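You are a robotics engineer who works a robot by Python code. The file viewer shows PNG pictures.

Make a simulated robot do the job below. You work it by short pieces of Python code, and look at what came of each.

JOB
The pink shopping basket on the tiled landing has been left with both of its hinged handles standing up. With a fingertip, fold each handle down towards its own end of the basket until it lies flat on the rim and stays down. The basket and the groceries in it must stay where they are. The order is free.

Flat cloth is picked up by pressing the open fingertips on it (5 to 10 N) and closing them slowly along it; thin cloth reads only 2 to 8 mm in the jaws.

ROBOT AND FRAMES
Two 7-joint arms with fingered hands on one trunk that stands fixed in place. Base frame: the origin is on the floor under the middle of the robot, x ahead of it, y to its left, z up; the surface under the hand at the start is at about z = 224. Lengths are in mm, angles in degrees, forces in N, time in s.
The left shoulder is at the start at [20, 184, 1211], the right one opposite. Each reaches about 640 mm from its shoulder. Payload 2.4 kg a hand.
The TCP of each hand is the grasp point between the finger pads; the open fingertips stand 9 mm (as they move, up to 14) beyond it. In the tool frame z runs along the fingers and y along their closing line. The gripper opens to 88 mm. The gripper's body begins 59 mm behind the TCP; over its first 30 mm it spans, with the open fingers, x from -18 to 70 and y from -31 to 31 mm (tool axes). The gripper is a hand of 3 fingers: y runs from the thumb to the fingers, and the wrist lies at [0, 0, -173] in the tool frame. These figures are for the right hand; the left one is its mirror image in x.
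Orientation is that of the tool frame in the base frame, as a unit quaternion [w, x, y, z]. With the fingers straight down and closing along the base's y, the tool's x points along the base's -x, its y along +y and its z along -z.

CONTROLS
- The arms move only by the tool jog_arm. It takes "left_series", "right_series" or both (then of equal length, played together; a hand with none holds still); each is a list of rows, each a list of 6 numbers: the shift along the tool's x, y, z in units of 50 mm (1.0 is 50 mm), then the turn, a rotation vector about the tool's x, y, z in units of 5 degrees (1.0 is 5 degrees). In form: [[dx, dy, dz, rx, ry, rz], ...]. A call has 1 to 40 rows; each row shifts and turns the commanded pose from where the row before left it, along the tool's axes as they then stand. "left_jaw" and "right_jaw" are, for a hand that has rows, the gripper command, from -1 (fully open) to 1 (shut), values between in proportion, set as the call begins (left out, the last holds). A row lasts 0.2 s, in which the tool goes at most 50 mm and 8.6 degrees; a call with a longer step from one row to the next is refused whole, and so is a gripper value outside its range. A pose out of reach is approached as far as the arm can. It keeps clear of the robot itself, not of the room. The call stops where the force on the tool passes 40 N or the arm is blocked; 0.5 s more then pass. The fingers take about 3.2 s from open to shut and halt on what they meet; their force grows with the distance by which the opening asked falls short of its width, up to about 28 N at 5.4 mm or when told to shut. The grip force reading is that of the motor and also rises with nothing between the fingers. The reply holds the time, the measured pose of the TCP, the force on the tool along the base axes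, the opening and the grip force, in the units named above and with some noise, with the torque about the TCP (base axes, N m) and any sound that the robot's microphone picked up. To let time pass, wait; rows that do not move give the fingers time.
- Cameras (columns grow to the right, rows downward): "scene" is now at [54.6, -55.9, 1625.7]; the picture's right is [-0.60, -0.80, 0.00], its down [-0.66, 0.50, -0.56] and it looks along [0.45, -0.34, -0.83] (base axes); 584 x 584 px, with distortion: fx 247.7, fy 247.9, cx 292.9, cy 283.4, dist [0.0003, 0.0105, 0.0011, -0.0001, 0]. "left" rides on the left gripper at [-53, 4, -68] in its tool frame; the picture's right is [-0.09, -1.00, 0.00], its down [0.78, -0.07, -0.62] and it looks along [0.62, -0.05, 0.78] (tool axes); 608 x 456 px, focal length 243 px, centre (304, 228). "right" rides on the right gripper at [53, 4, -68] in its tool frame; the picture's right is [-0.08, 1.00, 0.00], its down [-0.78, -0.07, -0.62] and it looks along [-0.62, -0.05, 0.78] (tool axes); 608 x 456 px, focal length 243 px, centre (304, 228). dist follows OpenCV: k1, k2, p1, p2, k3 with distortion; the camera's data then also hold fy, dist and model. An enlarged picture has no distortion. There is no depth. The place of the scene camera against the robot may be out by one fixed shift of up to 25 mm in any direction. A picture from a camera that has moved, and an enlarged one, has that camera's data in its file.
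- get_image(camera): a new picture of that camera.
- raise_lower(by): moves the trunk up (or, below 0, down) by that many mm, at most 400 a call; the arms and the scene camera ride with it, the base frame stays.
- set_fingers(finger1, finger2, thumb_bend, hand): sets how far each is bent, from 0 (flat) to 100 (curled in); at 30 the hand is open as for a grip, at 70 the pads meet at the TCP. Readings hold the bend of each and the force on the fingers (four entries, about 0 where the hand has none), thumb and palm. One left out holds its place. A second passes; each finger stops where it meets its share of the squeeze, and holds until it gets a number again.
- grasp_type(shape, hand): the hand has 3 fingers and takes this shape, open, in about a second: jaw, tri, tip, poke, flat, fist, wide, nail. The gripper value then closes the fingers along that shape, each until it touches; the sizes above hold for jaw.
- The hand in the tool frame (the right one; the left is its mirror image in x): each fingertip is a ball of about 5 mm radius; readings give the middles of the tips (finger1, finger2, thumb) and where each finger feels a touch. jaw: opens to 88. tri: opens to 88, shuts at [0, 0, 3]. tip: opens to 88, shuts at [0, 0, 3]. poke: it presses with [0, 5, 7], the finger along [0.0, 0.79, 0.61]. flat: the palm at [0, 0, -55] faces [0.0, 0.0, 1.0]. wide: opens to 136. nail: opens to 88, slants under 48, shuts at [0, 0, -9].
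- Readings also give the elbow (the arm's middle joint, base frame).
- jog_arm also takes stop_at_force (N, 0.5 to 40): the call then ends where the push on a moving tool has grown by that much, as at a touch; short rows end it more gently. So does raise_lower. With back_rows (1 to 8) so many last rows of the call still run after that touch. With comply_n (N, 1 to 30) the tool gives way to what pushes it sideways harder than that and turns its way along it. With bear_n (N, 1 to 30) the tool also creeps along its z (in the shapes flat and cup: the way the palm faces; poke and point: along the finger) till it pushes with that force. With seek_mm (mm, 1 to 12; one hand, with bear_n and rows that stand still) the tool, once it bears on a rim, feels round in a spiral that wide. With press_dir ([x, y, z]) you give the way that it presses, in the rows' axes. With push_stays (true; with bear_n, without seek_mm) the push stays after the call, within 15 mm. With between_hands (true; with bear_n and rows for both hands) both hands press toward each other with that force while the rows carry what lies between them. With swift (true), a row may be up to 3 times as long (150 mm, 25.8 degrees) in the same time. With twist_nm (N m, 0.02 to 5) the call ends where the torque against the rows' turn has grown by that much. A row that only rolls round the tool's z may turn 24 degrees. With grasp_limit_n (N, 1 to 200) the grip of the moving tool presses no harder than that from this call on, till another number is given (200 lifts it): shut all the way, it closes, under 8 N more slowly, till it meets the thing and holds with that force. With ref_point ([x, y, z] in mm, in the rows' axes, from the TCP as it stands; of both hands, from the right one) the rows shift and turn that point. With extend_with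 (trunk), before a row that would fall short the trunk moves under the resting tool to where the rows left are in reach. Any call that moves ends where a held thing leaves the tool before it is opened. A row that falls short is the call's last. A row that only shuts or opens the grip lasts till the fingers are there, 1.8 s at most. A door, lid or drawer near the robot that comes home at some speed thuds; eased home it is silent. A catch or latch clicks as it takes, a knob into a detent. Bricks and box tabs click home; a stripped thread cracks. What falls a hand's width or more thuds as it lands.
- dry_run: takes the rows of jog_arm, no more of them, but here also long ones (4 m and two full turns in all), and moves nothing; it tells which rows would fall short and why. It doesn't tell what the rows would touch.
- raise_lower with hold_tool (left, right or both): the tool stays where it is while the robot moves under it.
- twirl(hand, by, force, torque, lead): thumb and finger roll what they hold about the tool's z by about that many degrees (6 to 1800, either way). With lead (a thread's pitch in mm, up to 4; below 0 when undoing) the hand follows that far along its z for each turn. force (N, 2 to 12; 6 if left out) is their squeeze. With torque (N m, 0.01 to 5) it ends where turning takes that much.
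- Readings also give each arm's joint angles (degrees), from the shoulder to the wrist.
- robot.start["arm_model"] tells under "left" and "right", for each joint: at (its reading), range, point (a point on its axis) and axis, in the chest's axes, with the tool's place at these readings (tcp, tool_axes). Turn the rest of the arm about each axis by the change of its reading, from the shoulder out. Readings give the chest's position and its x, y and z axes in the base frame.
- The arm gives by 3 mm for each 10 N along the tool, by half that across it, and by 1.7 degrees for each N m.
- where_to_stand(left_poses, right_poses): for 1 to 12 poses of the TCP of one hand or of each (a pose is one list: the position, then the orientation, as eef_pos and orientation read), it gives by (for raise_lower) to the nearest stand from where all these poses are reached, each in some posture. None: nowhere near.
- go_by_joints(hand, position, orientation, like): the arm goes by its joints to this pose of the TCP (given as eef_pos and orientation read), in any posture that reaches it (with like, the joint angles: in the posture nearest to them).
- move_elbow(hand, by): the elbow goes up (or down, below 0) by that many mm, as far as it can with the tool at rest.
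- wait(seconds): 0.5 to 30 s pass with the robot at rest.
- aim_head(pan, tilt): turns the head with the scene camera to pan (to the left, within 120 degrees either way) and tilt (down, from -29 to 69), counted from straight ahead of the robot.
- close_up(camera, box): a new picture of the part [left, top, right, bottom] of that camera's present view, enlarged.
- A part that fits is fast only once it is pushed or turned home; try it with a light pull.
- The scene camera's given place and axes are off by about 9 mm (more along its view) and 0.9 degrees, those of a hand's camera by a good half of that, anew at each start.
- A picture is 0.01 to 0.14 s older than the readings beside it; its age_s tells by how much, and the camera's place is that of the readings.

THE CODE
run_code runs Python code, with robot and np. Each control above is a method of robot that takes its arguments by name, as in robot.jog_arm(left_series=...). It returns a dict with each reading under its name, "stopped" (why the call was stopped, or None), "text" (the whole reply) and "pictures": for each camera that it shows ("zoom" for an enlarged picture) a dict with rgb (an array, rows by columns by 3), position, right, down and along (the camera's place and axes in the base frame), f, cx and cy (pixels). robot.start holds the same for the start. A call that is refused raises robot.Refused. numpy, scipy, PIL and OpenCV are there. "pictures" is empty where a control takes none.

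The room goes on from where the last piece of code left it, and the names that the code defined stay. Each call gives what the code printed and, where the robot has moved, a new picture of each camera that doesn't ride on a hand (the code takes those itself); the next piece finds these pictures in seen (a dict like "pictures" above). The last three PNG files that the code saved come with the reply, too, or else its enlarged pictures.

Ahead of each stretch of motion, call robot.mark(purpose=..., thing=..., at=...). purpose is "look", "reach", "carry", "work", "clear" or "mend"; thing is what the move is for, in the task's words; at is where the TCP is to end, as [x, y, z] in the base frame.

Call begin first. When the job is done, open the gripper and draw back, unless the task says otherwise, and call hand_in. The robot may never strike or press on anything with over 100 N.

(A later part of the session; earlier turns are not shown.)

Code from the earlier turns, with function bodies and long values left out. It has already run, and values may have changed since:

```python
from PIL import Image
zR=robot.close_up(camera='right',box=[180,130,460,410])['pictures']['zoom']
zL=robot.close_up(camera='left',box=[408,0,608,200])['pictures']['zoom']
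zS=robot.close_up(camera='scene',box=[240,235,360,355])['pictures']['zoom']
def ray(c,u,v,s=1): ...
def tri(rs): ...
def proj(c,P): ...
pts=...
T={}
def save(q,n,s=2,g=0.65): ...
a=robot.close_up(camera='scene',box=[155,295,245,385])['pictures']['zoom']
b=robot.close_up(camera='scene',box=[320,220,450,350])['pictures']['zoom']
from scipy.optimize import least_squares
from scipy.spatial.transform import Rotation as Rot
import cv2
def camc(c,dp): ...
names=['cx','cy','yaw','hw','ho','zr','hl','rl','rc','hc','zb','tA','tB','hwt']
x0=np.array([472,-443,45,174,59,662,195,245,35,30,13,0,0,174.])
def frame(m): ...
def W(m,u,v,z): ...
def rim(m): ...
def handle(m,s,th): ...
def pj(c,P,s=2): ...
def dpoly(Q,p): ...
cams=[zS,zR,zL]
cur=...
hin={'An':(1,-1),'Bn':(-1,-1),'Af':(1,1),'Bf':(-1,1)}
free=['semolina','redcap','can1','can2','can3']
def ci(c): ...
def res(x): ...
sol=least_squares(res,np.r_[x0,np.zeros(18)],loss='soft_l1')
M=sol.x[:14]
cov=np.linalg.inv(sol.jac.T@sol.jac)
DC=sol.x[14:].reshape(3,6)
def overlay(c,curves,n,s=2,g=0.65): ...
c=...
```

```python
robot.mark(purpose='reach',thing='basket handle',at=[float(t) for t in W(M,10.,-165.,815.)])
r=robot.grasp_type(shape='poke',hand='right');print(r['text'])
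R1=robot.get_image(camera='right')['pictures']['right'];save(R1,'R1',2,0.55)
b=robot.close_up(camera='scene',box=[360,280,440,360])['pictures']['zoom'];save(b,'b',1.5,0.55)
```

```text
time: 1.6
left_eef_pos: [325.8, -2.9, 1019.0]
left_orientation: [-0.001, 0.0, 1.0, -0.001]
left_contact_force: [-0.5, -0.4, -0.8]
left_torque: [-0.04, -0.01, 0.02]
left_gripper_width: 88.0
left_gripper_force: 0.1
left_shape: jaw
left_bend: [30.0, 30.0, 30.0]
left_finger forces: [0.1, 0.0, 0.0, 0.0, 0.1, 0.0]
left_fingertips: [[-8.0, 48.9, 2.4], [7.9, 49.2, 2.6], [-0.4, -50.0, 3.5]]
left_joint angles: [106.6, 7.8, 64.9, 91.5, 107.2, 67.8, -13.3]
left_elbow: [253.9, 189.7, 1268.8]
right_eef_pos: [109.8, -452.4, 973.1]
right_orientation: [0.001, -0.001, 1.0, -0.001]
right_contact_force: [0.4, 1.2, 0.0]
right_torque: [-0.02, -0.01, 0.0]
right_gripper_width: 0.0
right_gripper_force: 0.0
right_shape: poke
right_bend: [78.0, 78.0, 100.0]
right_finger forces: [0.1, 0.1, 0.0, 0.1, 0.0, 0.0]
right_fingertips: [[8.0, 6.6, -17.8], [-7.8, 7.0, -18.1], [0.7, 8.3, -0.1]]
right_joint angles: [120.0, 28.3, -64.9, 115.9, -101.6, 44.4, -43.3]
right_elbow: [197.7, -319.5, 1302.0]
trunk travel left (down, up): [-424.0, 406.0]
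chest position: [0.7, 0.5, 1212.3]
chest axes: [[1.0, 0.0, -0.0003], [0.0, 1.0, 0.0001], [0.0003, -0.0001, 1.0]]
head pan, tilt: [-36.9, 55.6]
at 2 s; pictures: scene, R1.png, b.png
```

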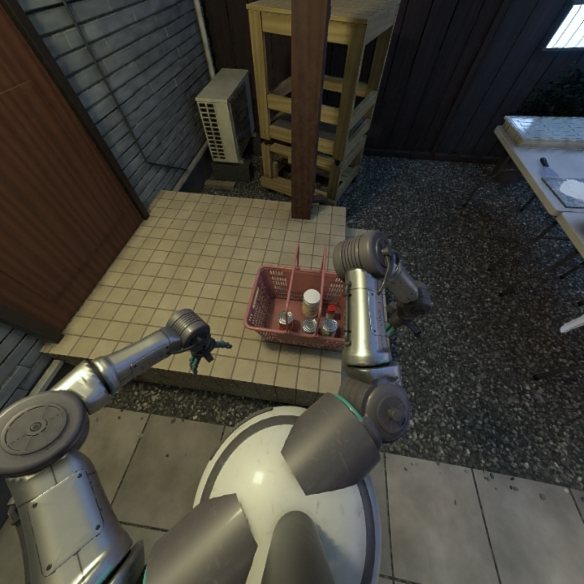

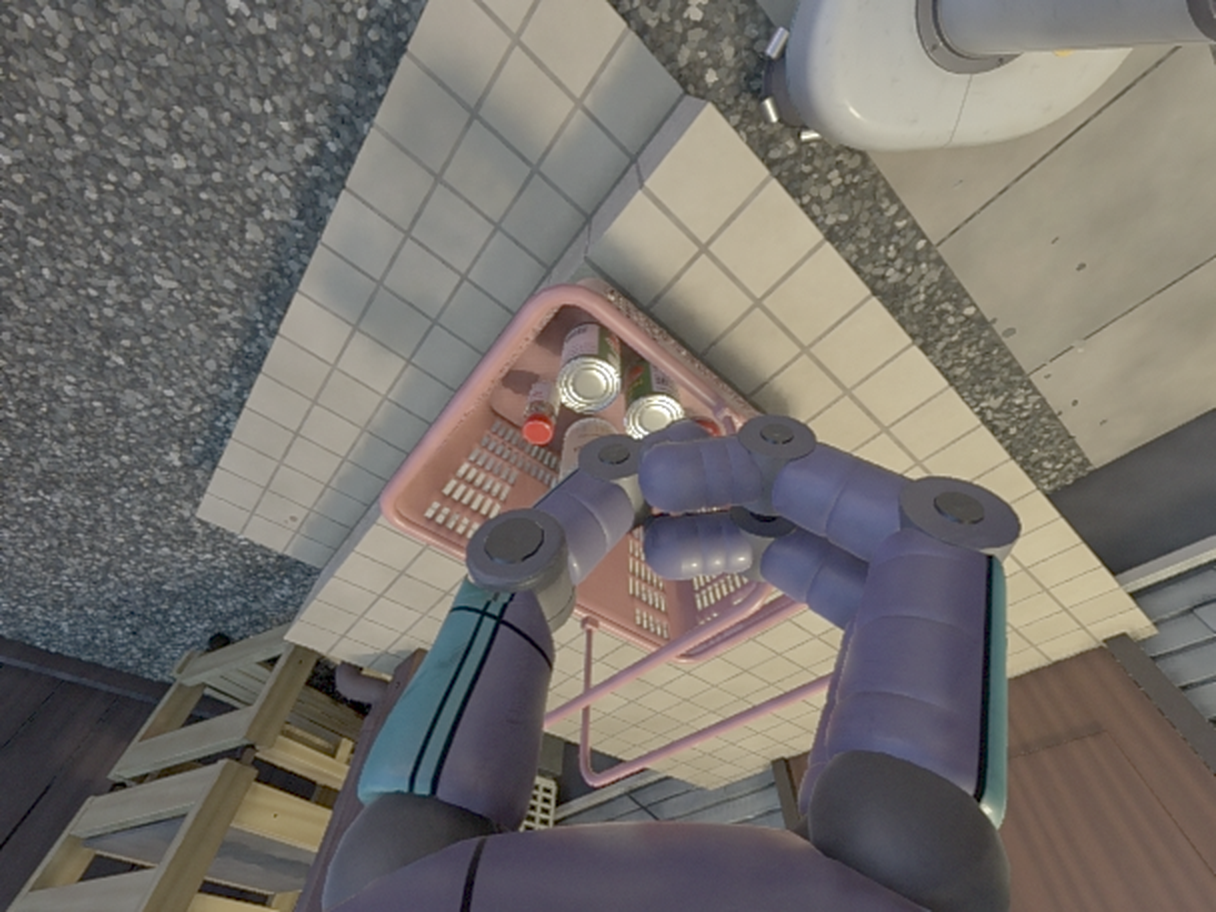

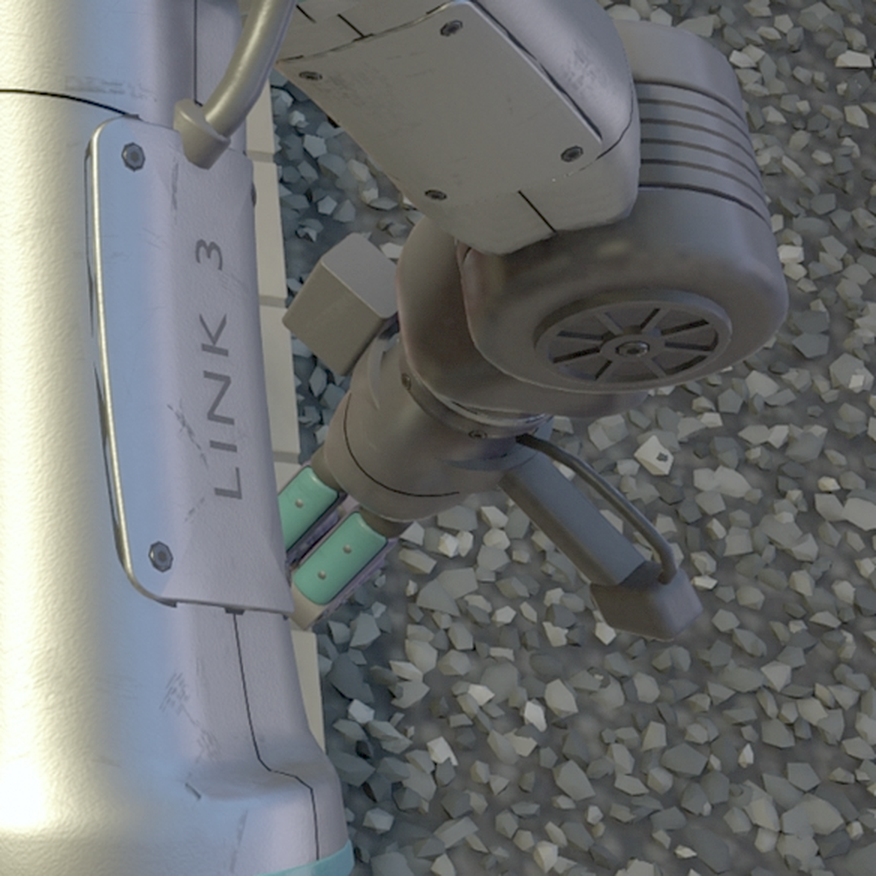

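```python
AM=robot.start['arm_model']
def fk(q,h='right',full=False):
    m=AM[h];Rm=np.eye(3);t=np.zeros(3);P=[]
    for i in range(7):
        p=np.array(m['point'][i]);P.append(Rm@p+t)
        a=np.array(m['axis'][i]);Ri=Rot.from_rotvec(a/np.linalg.norm(a)*np.radians(q[i]-m['at'][i])).as_matrix()
        t=Rm@(p-Ri@p)+t;Rm=Rm@Ri
    out=(Rm@np.array(m['tcp'])+t,Rm@np.array(m['tool_axes']).T)
    return out+(np.array(P),) if full else out
def ik(p,Rt,q0,chest,h='right',w=0.02):
    lo,hi=np.array(AM[h]['range']).T
    def f(q):
        a,B=fk(q,h);return np.r_[a+chest-p,200*Rot.from_matrix(B@Rt.T).as_rotvec(),w*(q-q0)*np.array([2,2,2,1,1,1,1])]
    s=least_squares(f,np.clip(q0,lo+.1,hi-.1),bounds=(lo,hi));return s.x,np.linalg.norm(s.fun[:6])
def quat(Rm):
    q=Rot.from_matrix(Rm).as_quat();return [float(q[3]),float(q[0]),float(q[1]),float(q[2])]
def rmat(q): return Rot.from_quat([q[1],q[2],q[3],q[0]]).as_matrix()
TIP=np.array([0,8.3,0.]);Ft=np.array([0,0.64,0.77]);Ft/=np.linalg.norm(Ft);Nt=np.array([0,-Ft[2],Ft[1]])
def orient(m,s,phi):
    o,U,V,Z=frame(m);n=s*U*np.cos(np.radians(phi))-Z*np.sin(np.radians(phi))
    return np.stack([V,n,np.cross(V,n)],1)@np.stack([Ft,Nt,np.cross(Ft,Nt)],1).T
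RAD=135.
def arcpose(m,s,th,gap=0,zh=None,over=5,rad=None):
    zh=m[5]+9 if zh is None else zh; rad=RAD if rad is None else rad
    t=np.radians(th);d=10.5+gap
    tip=W(m,s*(m[4]+rad*np.sin(t)-d*np.cos(t)),-m[3]+over,zh+rad*np.cos(t)+d*np.sin(t))
    Rm=orient(m,s,50+th*30/90)
    return tip-Rm@TIP,Rm
keys=[arcpose(M,s,th) for s in(1,-1) for th in(0,45,90)]
print(robot.where_to_stand(right_poses=[[float(t) for t in p]+quat(Rm) for p,Rm in keys])['text'])
from scipy.spatial.transform import Slerp
for dz in(-200,-250):
    chest=np.array([0.7,0.5,1212.3+dz-2]);q=np.array(r['right_joint angles']);print('dz',dz)
    p0=np.array(r['right_eef_pos'])+[0,0,dz];R0=rmat(r['right_orientation'])
    seq=[(p0,R0)]+keys
    for (pa,Ra),(pb,Rb) in zip(seq[:-1],seq[1:]):
        sl=Slerp([0,1],Rot.from_matrix([Ra,Rb]))
        for k,t in enumerate(np.linspace(0,1,13)[1:]):
            q,e=ik(pa+(pb-pa)*t,sl(t).as_matrix(),q,chest)
            if k%4==3 and (pa is p0 or k==11):
                P=fk(q,full=True)[2]+chest;print(q.round(),round(e,1),'elbow',P[3].round(),'wrist',P[5].round())
    ql=np.array(r['left_joint angles'])
    for d in np.linspace(0,dz,10): ql,e=ik(np.array(r['left_eef_pos']),rmat(r['left_orientation']),ql,np.array([0.7,0.5,1210.3+d]),'left')
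    print('left',ql.round(),e)
```

```text
by: -400.0
dz -200
[122.  27. -59. 114. -97.  64.   5.] 0.0 elbow [ 201. -311. 1106.] wrist [ 139. -443.  938.]
[125.  24. -41. 126. -61.  68.  30.] 0.0 elbow [ 206. -296. 1115.] wrist [ 164. -367.  909.]
[122.  14.  -7. 126.   2.  66.  46.] 0.0 elbow [ 231. -244. 1111.] wrist [ 236. -241.  888.]
[113.  -2.   5. 101.  37.  46.  18.] 0.0 elbow [ 250. -173. 1080.] wrist [ 322. -155.  871.]
[ 86.  -9.   6.  59.  70.  41. -24.] 0.0 elbow [ 254. -143.  970.] wrist [ 374. -103.  787.]
[120.  -1.  -9. 121.  68.  53. -43.] 0.0 elbow [ 241. -182. 1107.] wrist [ 263. -214.  888.]
[114.  17. -24. 131.  23.  61.  -6.] 0.0 elbow [ 235. -264. 1082.] wrist [ 177. -300.  871.]
[ 90.  33. -21. 113.   2.  69.  15.] 0.0 elbow [ 217. -321.  987.] wrist [ 126. -352.  787.]
left [127.   6.  80.  73. 127.  96. -25.] 0.002366287220603932
dz -250
[124.  24. -62. 115. -98.  67.   7.] 0.0 elbow [ 201. -302. 1066.] wrist [ 139. -443.  905.]
[129.  17. -47. 130. -64.  70.  36.] 0.0 elbow [ 204. -272. 1089.] wrist [ 164. -367.  892.]
[133.   2. -15. 132.  -0.  59.  58.] 0.0 elbow [ 212. -199. 1105.] wrist [ 236. -241.  888.]
[124. -15.  -5. 107.  36.  34.  32.] 0.0 elbow [ 227. -126. 1069.] wrist [ 322. -155.  871.]
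[ 99. -19.  -7.  72.  81.  31. -18.] 0.0 elbow [ 249. -108.  970.] wrist [ 374. -103.  787.]
[128. -18. -20. 126.  72.  34. -43.] 0.0 elbow [ 217. -118. 1083.] wrist [ 263. -214.  888.]
[124.   8. -33. 138.  18.  53.  -0.] 0.0 elbow [ 227. -229. 1075.] wrist [ 177. -300.  871.]
[102.  29. -31. 124.  -2.  69.  18.] 0.0 elbow [ 223. -311.  982.] wrist [ 126. -352.  787.]
left [131.   2.  83.  59. 129. 106. -30.] 0.005549147239912449
at 2 s; pictures: scene
```

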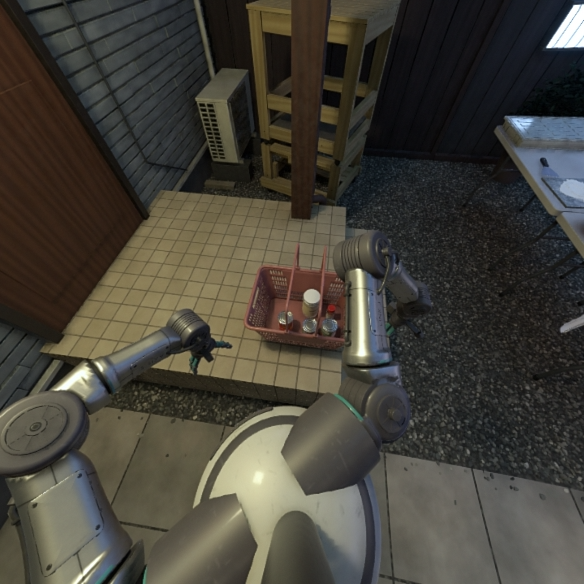

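```python
PL=[[float(t) for t in p]+quat(Rm) for p,Rm in keys]
for P in PL: print(np.round(P,2),robot.where_to_stand(right_poses=[P])['text'])
lp=list(map(float,r['left_eef_pos']))+list(map(float,r['left_orientation']))
try: print(robot.where_to_stand(right_poses=PL,left_poses=[lp]*6)['text'])
except Exception as e: print(e)
for rad in (80,100,120):
    p,Rm=arcpose(M,1,90,rad=rad);print(rad,robot.where_to_stand(right_poses=[[float(t) for t in p]+quat(Rm)])['text'])
# same reach, swung away from the left hand
p,Rm=keys[2];Rz=Rot.from_euler('z',-35,degrees=True).as_matrix();sh=np.array([20,-184,0])
print('swung',robot.where_to_stand(right_poses=[[float(t) for t in Rz@(p-sh)+sh]+quat(Rz@Rm)])['text'])
```

```text
[ 3.8086e+02 -2.8463e+02  8.0356e+02  2.5000e-01  8.4000e-01  1.9000e-01
  4.4000e-01] by: -100.0
[ 4.4950e+02 -2.1592e+02  7.7055e+02  3.1000e-01  8.5000e-01  2.5000e-01
  3.4000e-01] by: -200.0
[ 4.8157e+02 -1.8381e+02  6.7767e+02  3.6000e-01  8.5000e-01  3.1000e-01
  2.3000e-01] by: -400.0
[ 3.0682e+02 -3.5875e+02  8.0356e+02  4.9000e-01  7.3000e-01  4.6000e-01
 -1.3000e-01] by: -100.0
[ 2.3818e+02 -4.2747e+02  7.7055e+02  4.6000e-01  7.8000e-01  4.2000e-01
 -2.0000e-02] by: -100.0
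[ 2.0611e+02 -4.5957e+02  6.7767e+02  4.2000e-01  8.2000e-01  3.8000e-01
  9.0000e-02] by: -200.0
by: -200.0
80 by: -300.0
100 by: -300.0
120 by: -300.0
swung by: -400.0
at 2 s; pictures: scene
```

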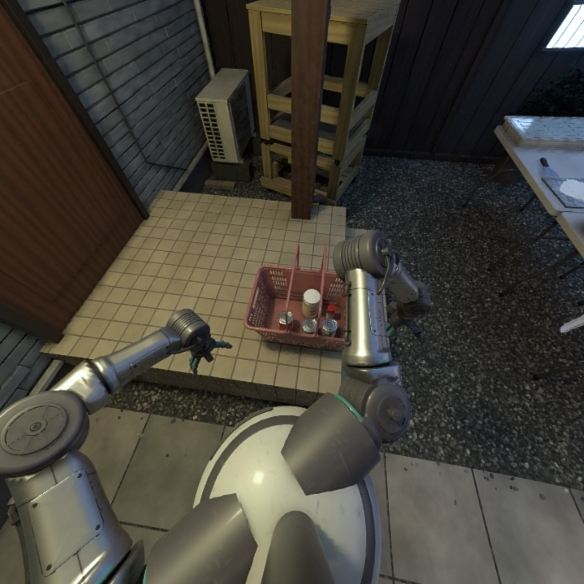

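```python
pA,RA=arcpose(M,1,0,gap=20)
robot.mark(purpose='reach',thing='left basket handle',at=[float(t) for t in pA])
r=robot.raise_lower(by=-210,hold_tool='left');print(r['text'])
def rows_from(p,Rm,poses):
    rows=[]
    for pn,Rn in poses:
        rows.append([float(t) for t in np.r_[Rm.T@(pn-p)/50,np.degrees(Rot.from_matrix(Rm.T@Rn).as_rotvec())/5]]);p,Rm=pn,Rn
    return rows
def uvz(P,m=None):
    o,U,V,Z=frame(M if m is None else m);d=np.array(P)-o;return np.array([d@U,d@V,d@Z])
cp=np.array(r['right_eef_pos']);cR=rmat(r['right_orientation']);print(uvz(cp))
```

```text
time: 5.2
left_eef_pos: [325.4, -2.4, 1020.4]
left_orientation: [-0.001, 0.0, 1.0, -0.001]
left_contact_force: [-0.5, 0.7, 0.6]
left_torque: [0.04, -0.03, 0.0]
left_gripper_width: 88.0
left_gripper_force: 0.1
left_shape: jaw
left_bend: [30.0, 30.0, 30.0]
left_finger forces: [0.0, 0.0, 0.0, 0.0, 0.0, 0.0]
left_fingertips: [[-8.0, 48.9, 2.4], [7.9, 49.2, 2.6], [-0.4, -50.0, 3.5]]
left_joint angles: [127.8, 5.9, 80.9, 70.4, 127.0, 98.4, -25.8]
left_elbow: [211.5, 184.3, 1145.5]
right_eef_pos: [109.9, -452.2, 763.8]
right_orientation: [0.001, -0.001, 1.0, 0.0]
right_contact_force: [-0.3, 0.4, 1.1]
right_torque: [0.02, 0.0, 0.0]
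right_gripper_width: 0.0
right_gripper_force: 0.1
right_shape: poke
right_bend: [80.0, 80.0, 34.0]
right_finger forces: [0.0, 0.1, 0.1, 0.0, 0.0, 0.0]
right_fingertips: [[7.5, 7.9, -21.6], [-8.0, 7.6, -21.9], [-0.2, 1.9, 2.8]]
right_joint angles: [120.0, 28.3, -64.8, 115.9, -101.6, 44.2, -43.2]
right_elbow: [197.7, -320.3, 1093.6]
trunk travel left (down, up): [-214.0, 616.0]
chest position: [0.3, -0.8, 1001.9]
chest axes: [[1.0, 0.0, -0.0002], [0.0, 1.0, 0.0002], [0.0002, -0.0002, 1.0]]
head pan, tilt: [-36.9, 55.6]
[-257.66660075 -242.1216454   763.8       ]
at 5 s; pictures: scene
```

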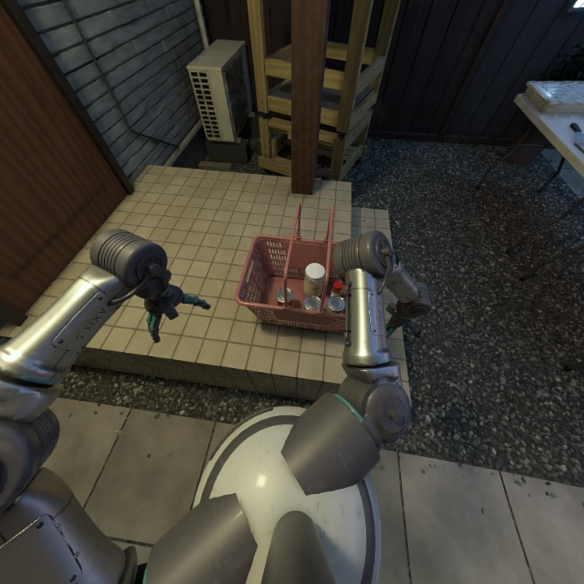

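```python
R2=robot.get_image(camera='right')['pictures']['right'];save(R2,'R2',2,0.55)
S2=robot.close_up(camera='scene',box=[225,195,365,335])['pictures']['zoom'];save(S2,'S2',2)
overlay(camc(R2,DC[1]),[rim(M),handle(M,1,0),handle(M,-1,0)],'o1',2)
```

```text
at 5 s; pictures: R2.png, S2.png, o1.png
```

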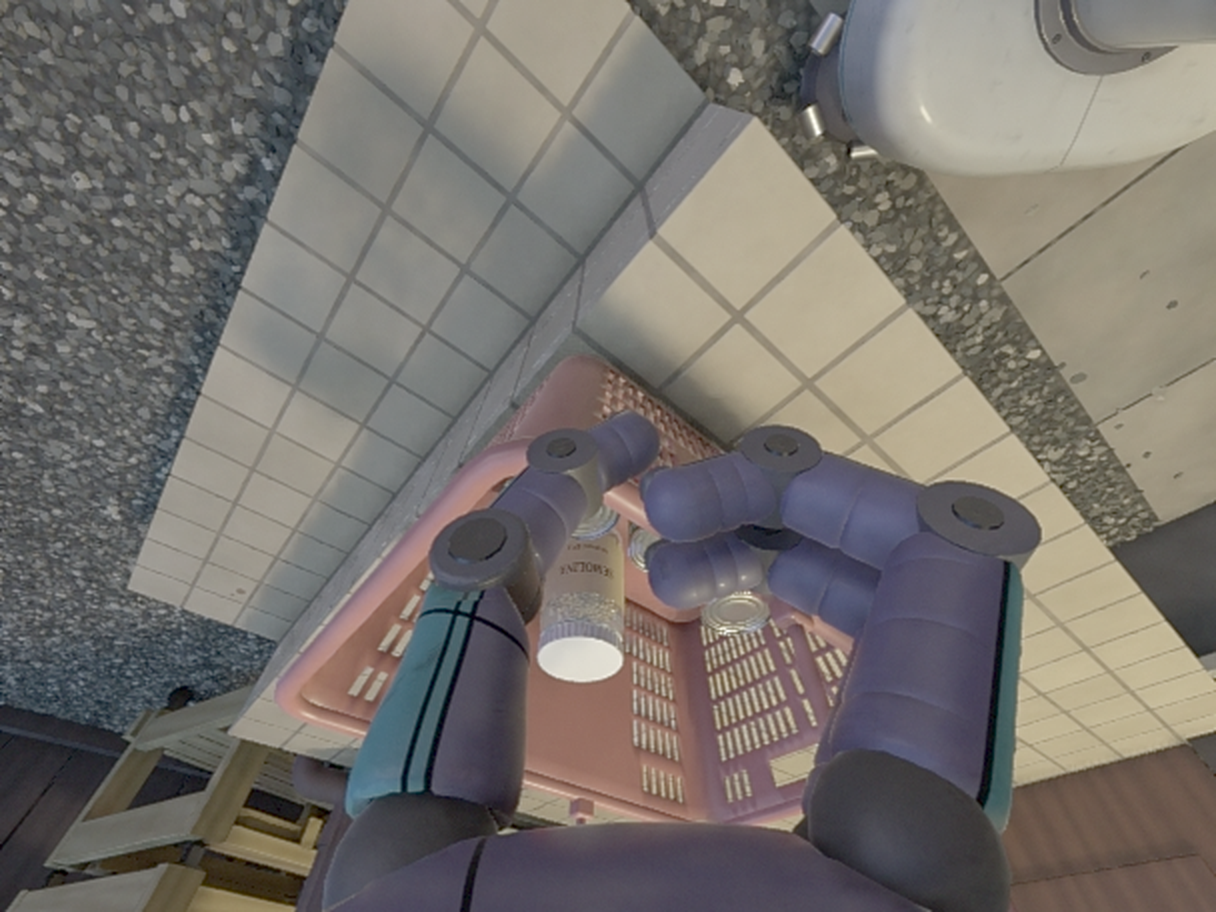

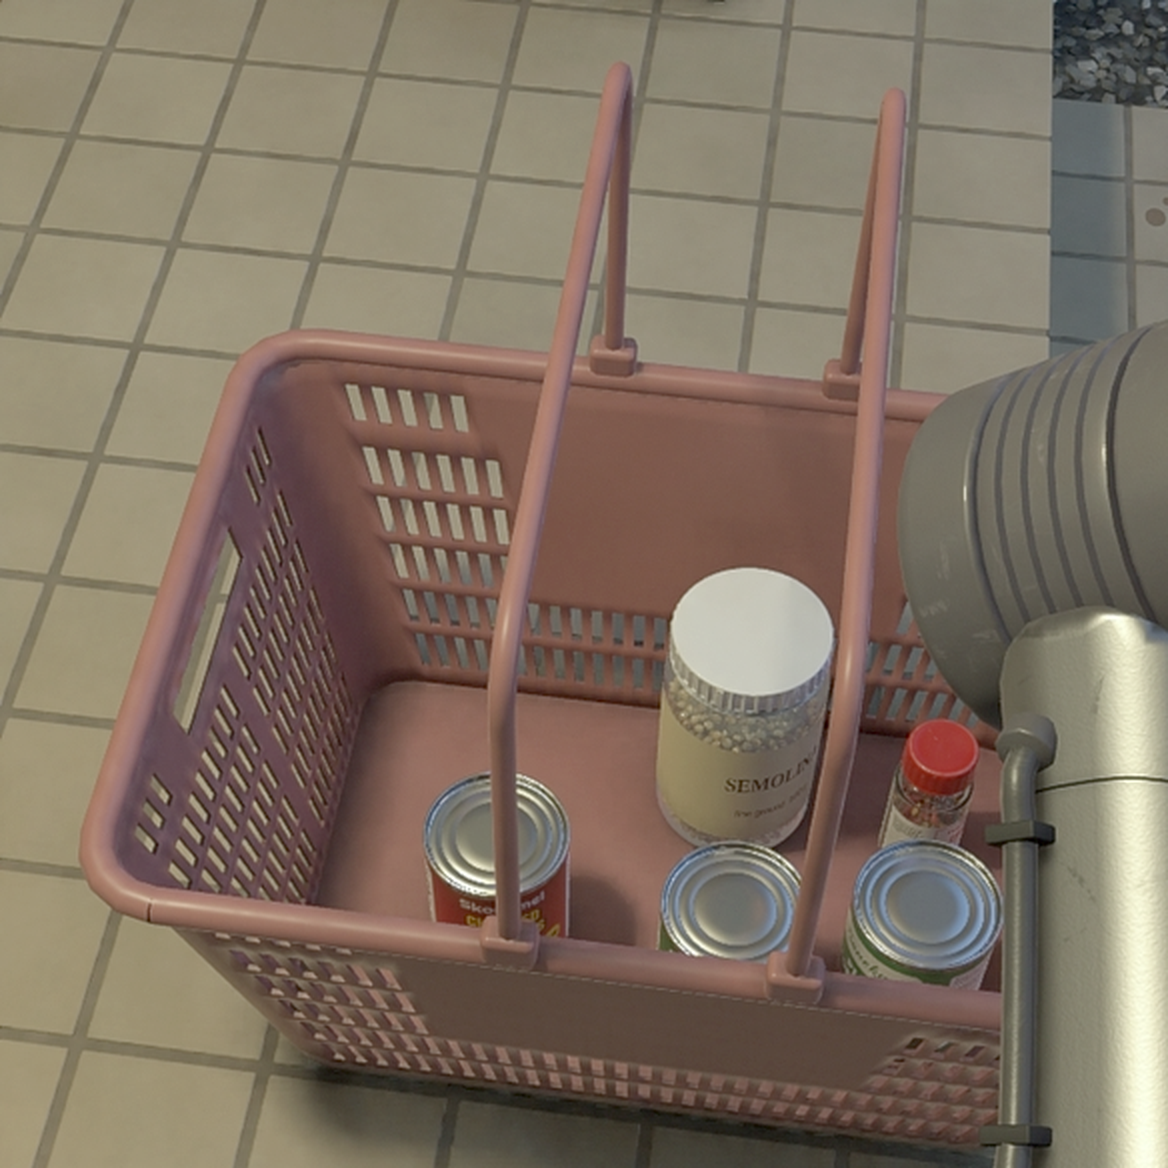

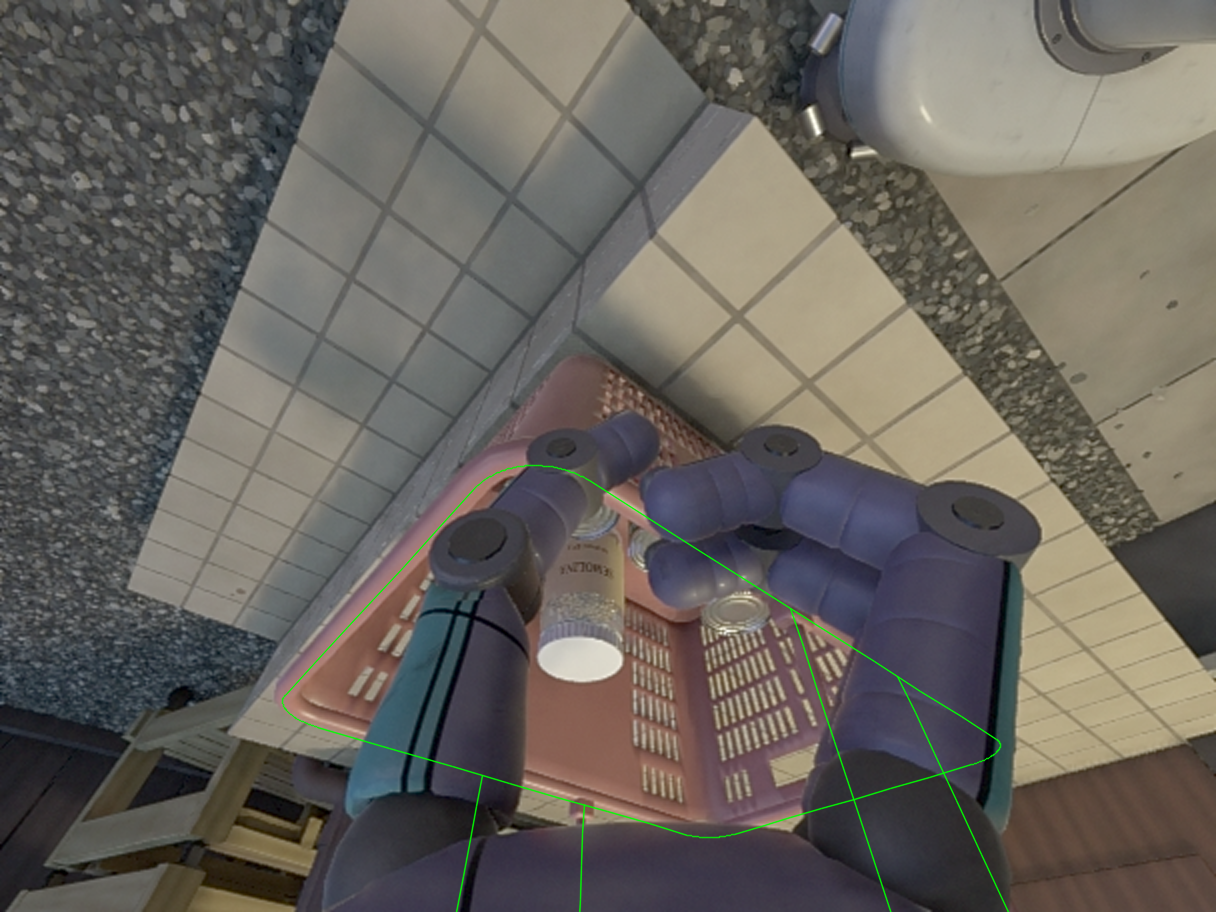

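```python
def camk(c,dp):
    A=np.stack([c['right'],c['down'],c['along']],1)
    return camc(c,np.r_[A@dp[:3],A@dp[3:]])
views=[]
for i,c in enumerate(cams):
    views.append(dict(c=c,id=i,cur={k:ps for (j,k),ps in cur.items() if j==i},pt={k:(u,v) for k in list(hin)+free for cc,u,v in pts[k] if cc is c}))
views.append(dict(c=S2,id=0,cur={'rim':[(450,352),(720,384),(910,405),(305,342),(255,362),(232,405),(175,580),(130,720),(96,850),(108,887),(150,905),(330,926),(650,968),(920,1003)],
 'A':[(615,290),(618,170),(595,180),(560,360),(527,530),(503,660),(506,850)],'B':[(858,300),(884,220),(870,420),(852,650),(835,770),(812,890)]},
 pt={'An':(509,933),'Bn':(797,968),'Af':(614,345),'Bf':(849,369),'semolina':(751,631),'redcap':(944,747),'can1':(927,905),'can3':(497,834)}))
views.append(dict(c=R2,id=1,cur={'rim':[(505,462),(450,502),(400,557),(340,632),(287,697),(315,720),(550,796),(650,822),(622,496)]},pt={'semolina':(580,657),'Af':(581,815)}))
def res2(x):
    m=x[:14];r=[];cs=[]
    G={'rim':rim(m),'A':handle(m,1,m[11]),'B':handle(m,-1,m[12])}
    for j,vw in enumerate(views):
        e=x[32+6*j:38+6*j];c=camk(vw['c'],x[14+6*vw['id']:20+6*vw['id']]+e);cs.append(c)
        r+=list(e[:3]/0.6)+list(e[3:]/0.1)
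        for k,ps in vw['cur'].items():
            P=G[k];P=np.concatenate([np.linspace(P[i],P[i+1],2+int(np.linalg.norm(P[i+1]-P[i])/20))[:-1] for i in range(len(P)-1)]+[P[-1:]]) if vw.get('near') else P
            P=P[(P-c['position'])@c['along']>15]
            Q=pj(c,P);r+=[dpoly(Q,np.array(p,float))/2.5 for p in ps]
        for k,(su,sv) in hin.items():
            if k in vw['pt']: r+=list((pj(c,W(m,su*m[4],sv*m[3],m[5]+m[10]))[0]-vw['pt'][k])/3)
    for k in free:
        ob=[(c,vw['pt'][k]) for c,vw in zip(cs,views) if k in vw['pt']]
        X,_=tri([ray(c,*p,2) for c,p in ob])
        for c,p in ob:r+=list((pj(c,X)[0]-p)/2.5)
    for i,(sp,sr) in enumerate(((12,0.6),(3,0.35),(3,0.35))):
        d=x[14+6*i:20+6*i];r+=list(d[:3]/sp)+list(d[3:]/sr)
    r.append((m[13]-m[3])/1.)
    return np.array(r)
def refit():
    global M,DK
    sol=least_squares(res2,np.r_[M,np.zeros(18+6*len(views))],x_scale='jac')
    M=sol.x[:14];DK=sol.x[14:32].reshape(3,6);cov=np.linalg.inv(sol.jac.T@sol.jac)
    print([(n,float(round(v,1)),float(round(sd,1))) for n,v,sd in zip(names,M,np.sqrt(np.diag(cov)))]);print(DK.round(2),np.sqrt((sol.fun**2).mean()))
refit()
TIP=np.array([0,1.8,3.]);Ft=np.array([0,0.74,0.67]);Ft/=np.linalg.norm(Ft);Nt=np.array([0,-Ft[2],Ft[1]])
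SPH={'tip':([0,1.8,3],5.5),'dip':([0,-7.4,-6.3],6.5),'pip':([0,-16,-26.5],9),'f1d':([8,23.5,-18],8),'f2d':([-8,23.5,-18],8),'f1p':([8,38,-33],9),'f2p':([-8,38,-33],9),'f1t':([8,8,-22],6),'f2t':([-8,8,-22],6),'body':([0,0,-78],36),'cam':([57,4,-72],24),'box':([-55,0,-90],30),'flange':([0,0,-125],45),'wrist':([0,0,-173],65)}
def clear(p,Rm,thA=0,thB=0,skip=()):
    best=(1e9,)
    for nm,P,rr in(('rim',rim(M),9),('A',handle(M,1,thA),5),('B',handle(M,-1,thB),5)):
        a=P[:-1];ab=P[1:]-a
        for k,(c,rad) in SPH.items():
            if k in skip: continue
            x=p+Rm@np.array(c,float);t=np.clip(((x-a)*ab).sum(1)/((ab*ab).sum(1)+1e-9),0,1)
            d=np.linalg.norm(x-a-t[:,None]*ab,axis=1).min()-rad-rr
            if d<best[0]:best=(round(float(d),1),k,nm)
    return best
def bez(cps,Ra,Rb,n,rot_end=1.0):
    sl=Slerp([0,1],Rot.from_matrix([Ra,Rb]));out=[]
    for t in np.linspace(0,1,n+1)[1:]:
        s=0.5*t+0.5*(3*t*t-2*t**3);Q=[np.array(c,float) for c in cps]
        while len(Q)>1:Q=[a+(b-a)*s for a,b in zip(Q[:-1],Q[1:])]
        out.append((Q[0],sl(min(1,s/rot_end)).as_matrix()))
    return out
pA,RA=arcpose(M,1,0,gap=14)
path=bez([cp,W(M,-120.,-265.,790.),W(M,25.,-260.,808.),pA],cR,RA,24,0.95)
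print([clear(*x) for x in path])
rows=rows_from(cp,cR,path);print(np.abs(np.linalg.norm(np.array(rows)[:,3:],axis=1)).max()*5)
arcA=[arcpose(M,1,t) for t in (0,22,45,67,90)];arcB=[arcpose(M,-1,t) for t in (0,22,45,67,90)]
print([clear(*x,thA=t,skip=('tip','dip')) for x,t in zip(arcA,(0,22,45,67,88))])
print([clear(*x,thA=88,thB=t,skip=('tip','dip')) for x,t in zip(arcB,(0,22,45,67,88))])
print(robot.dry_run(right_series=rows_from(cp,cR,path+arcA+arcB))['text'])
```

```text
[('cx', 466.0, 2.9), ('cy', -443.8, 2.9), ('yaw', 45.1, 0.2), ('hw', 170.7, 1.0), ('ho', 59.5, 0.4), ('zr', 658.3, 3.4), ('hl', 197.9, 1.3), ('rl', 247.1, 1.3), ('rc', 37.2, 1.3), ('hc', 29.9, 2.8), ('zb', 15.2, 0.7), ('tA', 0.1, 0.2), ('tB', -0.3, 0.2), ('hwt', 170.5, 1.2)]
[[-2.040e+00  1.663e+01 -1.336e+01  5.200e-01  3.600e-01 -1.400e-01]
 [-1.600e-01 -2.840e+00 -3.800e-01  2.900e-01 -1.900e-01 -4.400e-01]
 [ 1.230e+00 -1.770e+00 -3.160e+00 -1.700e-01 -1.000e-02 -2.100e-01]] 0.722031151512545
[(119.3, 'tip', 'rim'), (119.8, 'box', 'B'), (114.0, 'box', 'B'), (108.0, 'box', 'B'), (101.9, 'box', 'B'), (95.7, 'box', 'B'), (89.5, 'box', 'B'), (81.5, 'f2p', 'B'), (70.3, 'f2p', 'B'), (60.8, 'f2p', 'B'), (53.2, 'f2p', 'B'), (47.6, 'f2p', 'B'), (44.1, 'f2p', 'B'), (42.2, 'f2p', 'B'), (41.4, 'f2p', 'B'), (41.2, 'f2p', 'B'), (41.2, 'f2p', 'B'), (40.2, 'box', 'B'), (39.2, 'box', 'B'), (30.6, 'tip', 'A'), (23.1, 'tip', 'A'), (17.8, 'tip', 'A'), (14.9, 'tip', 'A'), (14.5, 'tip', 'A')]
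8.451889173129377
[(9.3, 'f1t', 'A'), (17.7, 'f1t', 'A'), (24.5, 'pip', 'A'), (26.2, 'pip', 'A'), (22.5, 'pip', 'rim')]
[(9.3, 'f2t', 'B'), (17.7, 'f2t', 'B'), (24.5, 'pip', 'B'), (26.2, 'pip', 'B'), (22.5, 'pip', 'rim')]
every row is in reach
right fingertips at the last pose, as now bent (base frame): [[211.0, -447.0, 699.0], [199.0, -458.0, 701.0], [210.0, -464.0, 677.0]]
at 5 s; pictures: scene
```

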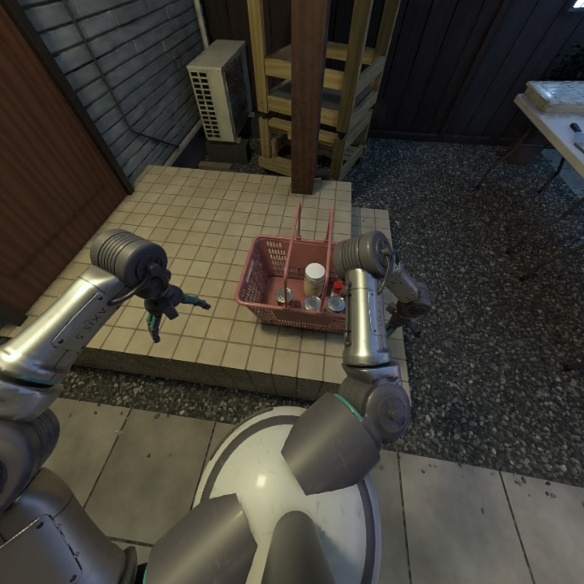

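```python
def show(r):
    print('stopped',r['stopped'],'t',r['time'],'pos',r['right_eef_pos'],'uvz',uvz(r['right_eef_pos']).round(1),'F',r['right_contact_force'],'ff',r['right_finger forces'],'tips',r['right_fingertips'],'q',r['right_joint angles'],'elbow',r['right_elbow'],'chest',r['chest position'])
    print([l for l in r['text'].split('\n') if not l.startswith(('left_','right_eef','right_ori','right_contact','right_gripper','right_shape','right_bend','right_finger','right_joint','right_elbow','chest','trunk','head','time'))])
robot.mark(purpose='reach',thing='left basket handle',at=[float(t) for t in pA])
path=bez([cp,W(M,-120.,-265.,790.),W(M,25.,-260.,808.),pA],cR,RA,25,0.97)
r=robot.jog_arm(right_series=rows_from(cp,cR,path));show(r)
cp,cR=path[-1];print(cp,np.degrees(Rot.from_matrix(cR.T@rmat(r['right_orientation'])).magnitude()))
R3=robot.get_image(camera='right')['pictures']['right']
overlay(camk(R3,DK[1]),[rim(M),handle(M,1,0),handle(M,-1,0)],'o1',2)
L3=robot.close_up(camera='left',box=[408,0,608,200])['pictures']['zoom'];save(L3,'L3',2)
S3=robot.close_up(camera='scene',box=[225,195,365,335])['pictures']['zoom'];save(S3,'S3',1.5)
```

```text
stopped None t 10.5 pos [371.4, -298.9, 801.4] uvz [  35.7 -169.3  801.4] F [0.9, 0.6, -0.1] ff [0.0, 0.1, 0.1, 0.0, 0.0, 0.0] tips [[7.5, 7.9, -21.6], [-8.0, 7.6, -21.9], [-0.2, 1.9, 2.8]] q [129.6, 21.9, -12.9, 127.7, -13.0, 55.7, 47.0] elbow [202.8, -278.6, 1122.7] chest [0.4, -0.7, 1001.9]
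['right_torque: [-0.03, 0.01, 0.01]', "right joints allow a turn about the tool's z of: [200.0, -270.0]"]
[ 370.59551757 -300.03759145  803.075397  ] 0.21562632409595808
at 10 s; pictures: scene, o1.png, L3.png, S3.png
```

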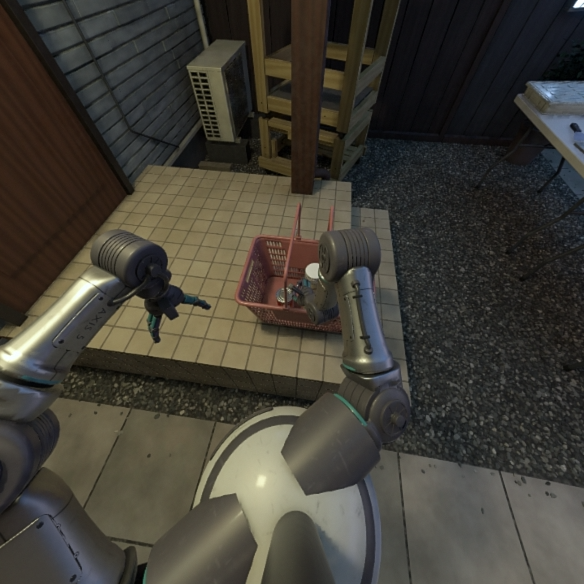

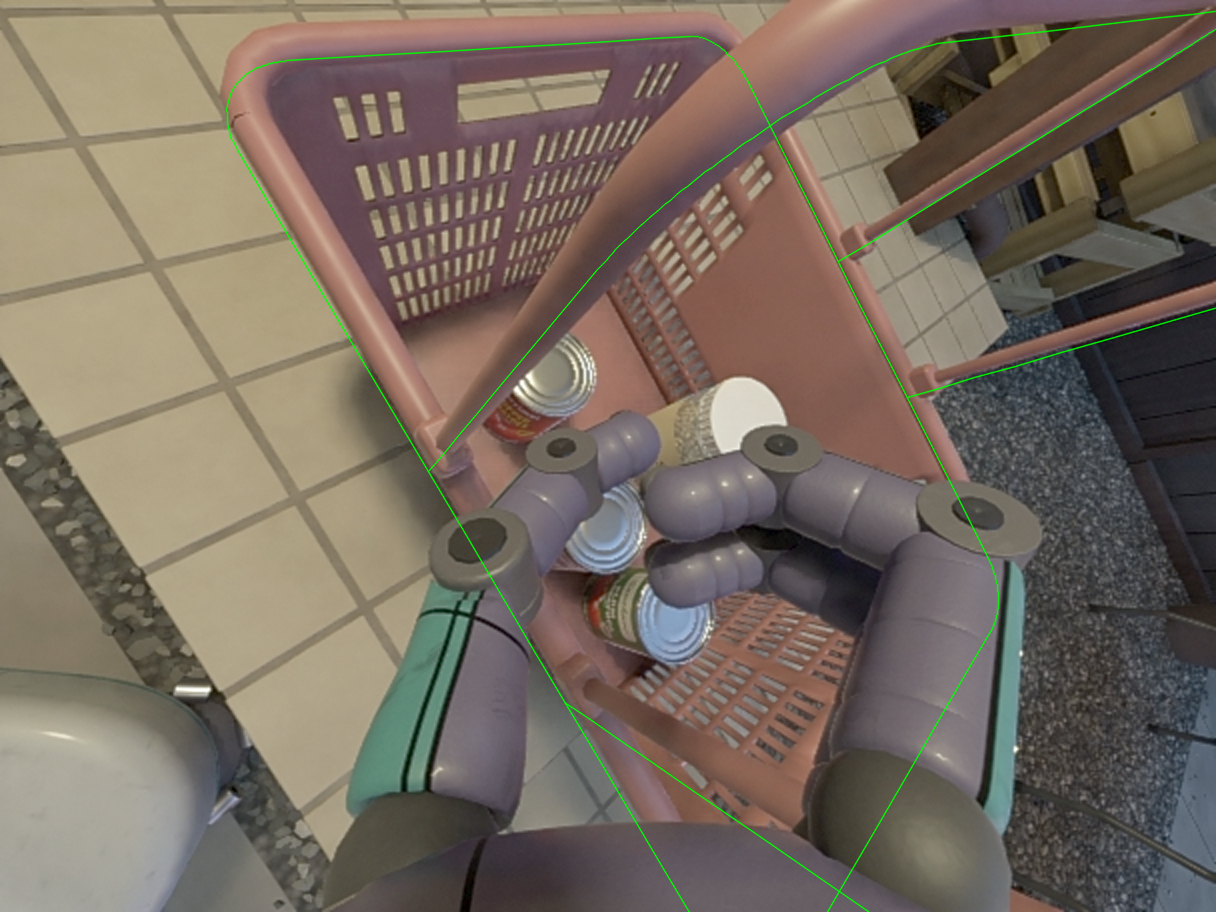

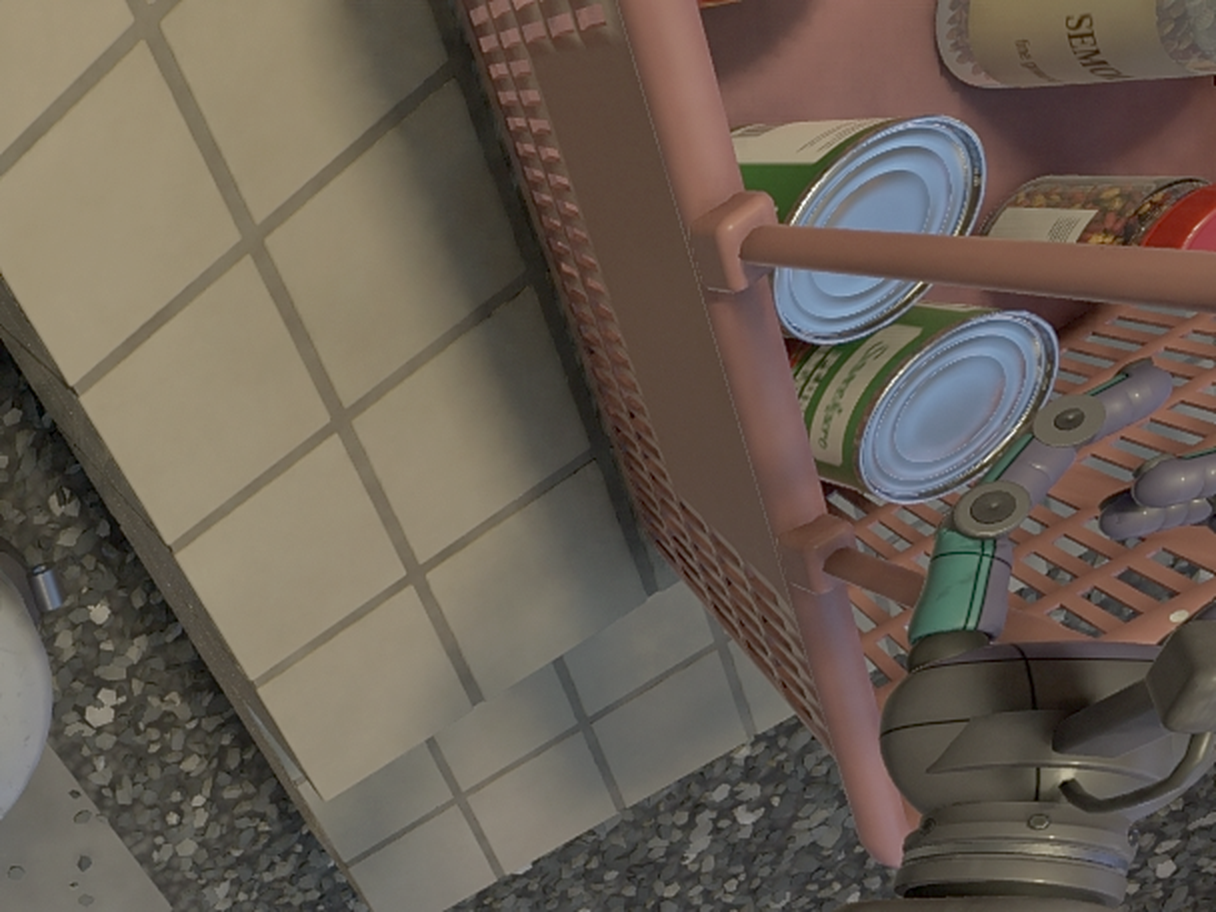

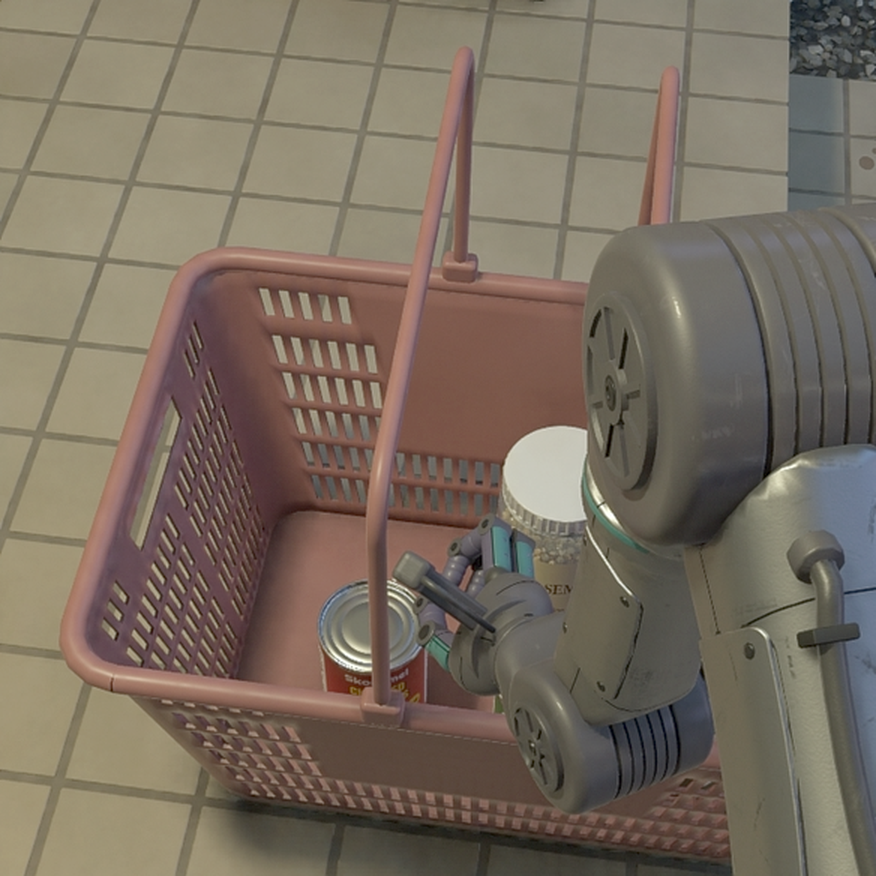

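```python
Rr=rmat(r['right_orientation']);pr=np.array(r['right_eef_pos'])
tw=[pr+Rr@np.array(t) for t in ([7.9,7.8,-21.8],[-7.9,7.8,-21.8],[0,1.8,3.])]
views.append(dict(c=R3,id=1,near=True,cur={'rim':[(400,35),(560,29),(690,25),(290,42),(250,62),(243,100),(290,196),(350,298),(400,384),(490,530),(555,632),(630,760),(800,158),(885,310),(945,440)],
 'A':[(490,382),(550,306),(620,216),(700,127),(950,181),(1100,85)],'B':[(690,745),(780,797),(1050,342),(1190,298)]},
 pt={'An':(446,439),'Bn':(592,690),'Af':(866,235),'Bf':(934,378),'can1':(677,624)},known=[(tw[2],(630,441)),(tw[0],(682,502)),(tw[1],(681,573))]))
views.append(dict(c=L3,id=2,cur={k:v for k,v in views[2]['cur'].items()},pt=dict(views[2]['pt']),known=[(tw[2],(1148,388))]))
_res2=res2
def res2(x):
    r=list(_res2(x))
    for j,vw in enumerate(views):
        if 'known' in vw:
            c=camk(vw['c'],x[14+6*vw['id']:20+6*vw['id']]+x[32+6*j:38+6*j])
            for P,p in vw['known']: r+=list((pj(c,P)[0]-p)/4)
    return np.array(r)
refit()
print('tip uvz',uvz(tw[2]).round(1),'leg at',M[4],-M[3])
print(pj(camk(R3,DK[1]),np.array(tw)),pj(camk(L3,DK[2]),tw[2]))
overlay(camk(R3,DK[1]),[rim(M),handle(M,1,M[11]),handle(M,-1,M[12])],'o1',2)
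overlay(camk(L3,DK[2]),[rim(M),handle(M,1,M[11]),handle(M,-1,M[12])],'o2',2)
```

```text
[('cx', 474.6, 0.8), ('cy', -447.1, 0.7), ('yaw', 45.2, 0.2), ('hw', 173.1, 0.7), ('ho', 60.4, 0.3), ('zr', 656.6, 1.1), ('hl', 199.1, 0.9), ('rl', 249.6, 0.9), ('rc', 37.9, 1.1), ('hc', 29.8, 2.2), ('zb', 14.9, 0.5), ('tA', 0.3, 0.2), ('tB', -0.4, 0.2), ('hwt', 173.1, 0.8)]
[[ -6.79  13.76 -18.56   0.69   0.45  -0.29]
 [ -2.26  -0.42   1.47   0.14  -0.34  -0.46]
 [ -0.45  -7.88  -6.89  -0.19   0.2   -0.03]] 0.8077303505966402
tip uvz [  33.1 -174.3  800.6] leg at 60.36773319856581 -173.11458543868278
[[678.11290671 493.61433779]
 [677.42699961 572.01502621]
 [630.12310478 433.72999331]] [[1143.83519825  391.94846109]]
at 10 s; pictures: o1.png, o2.png
```

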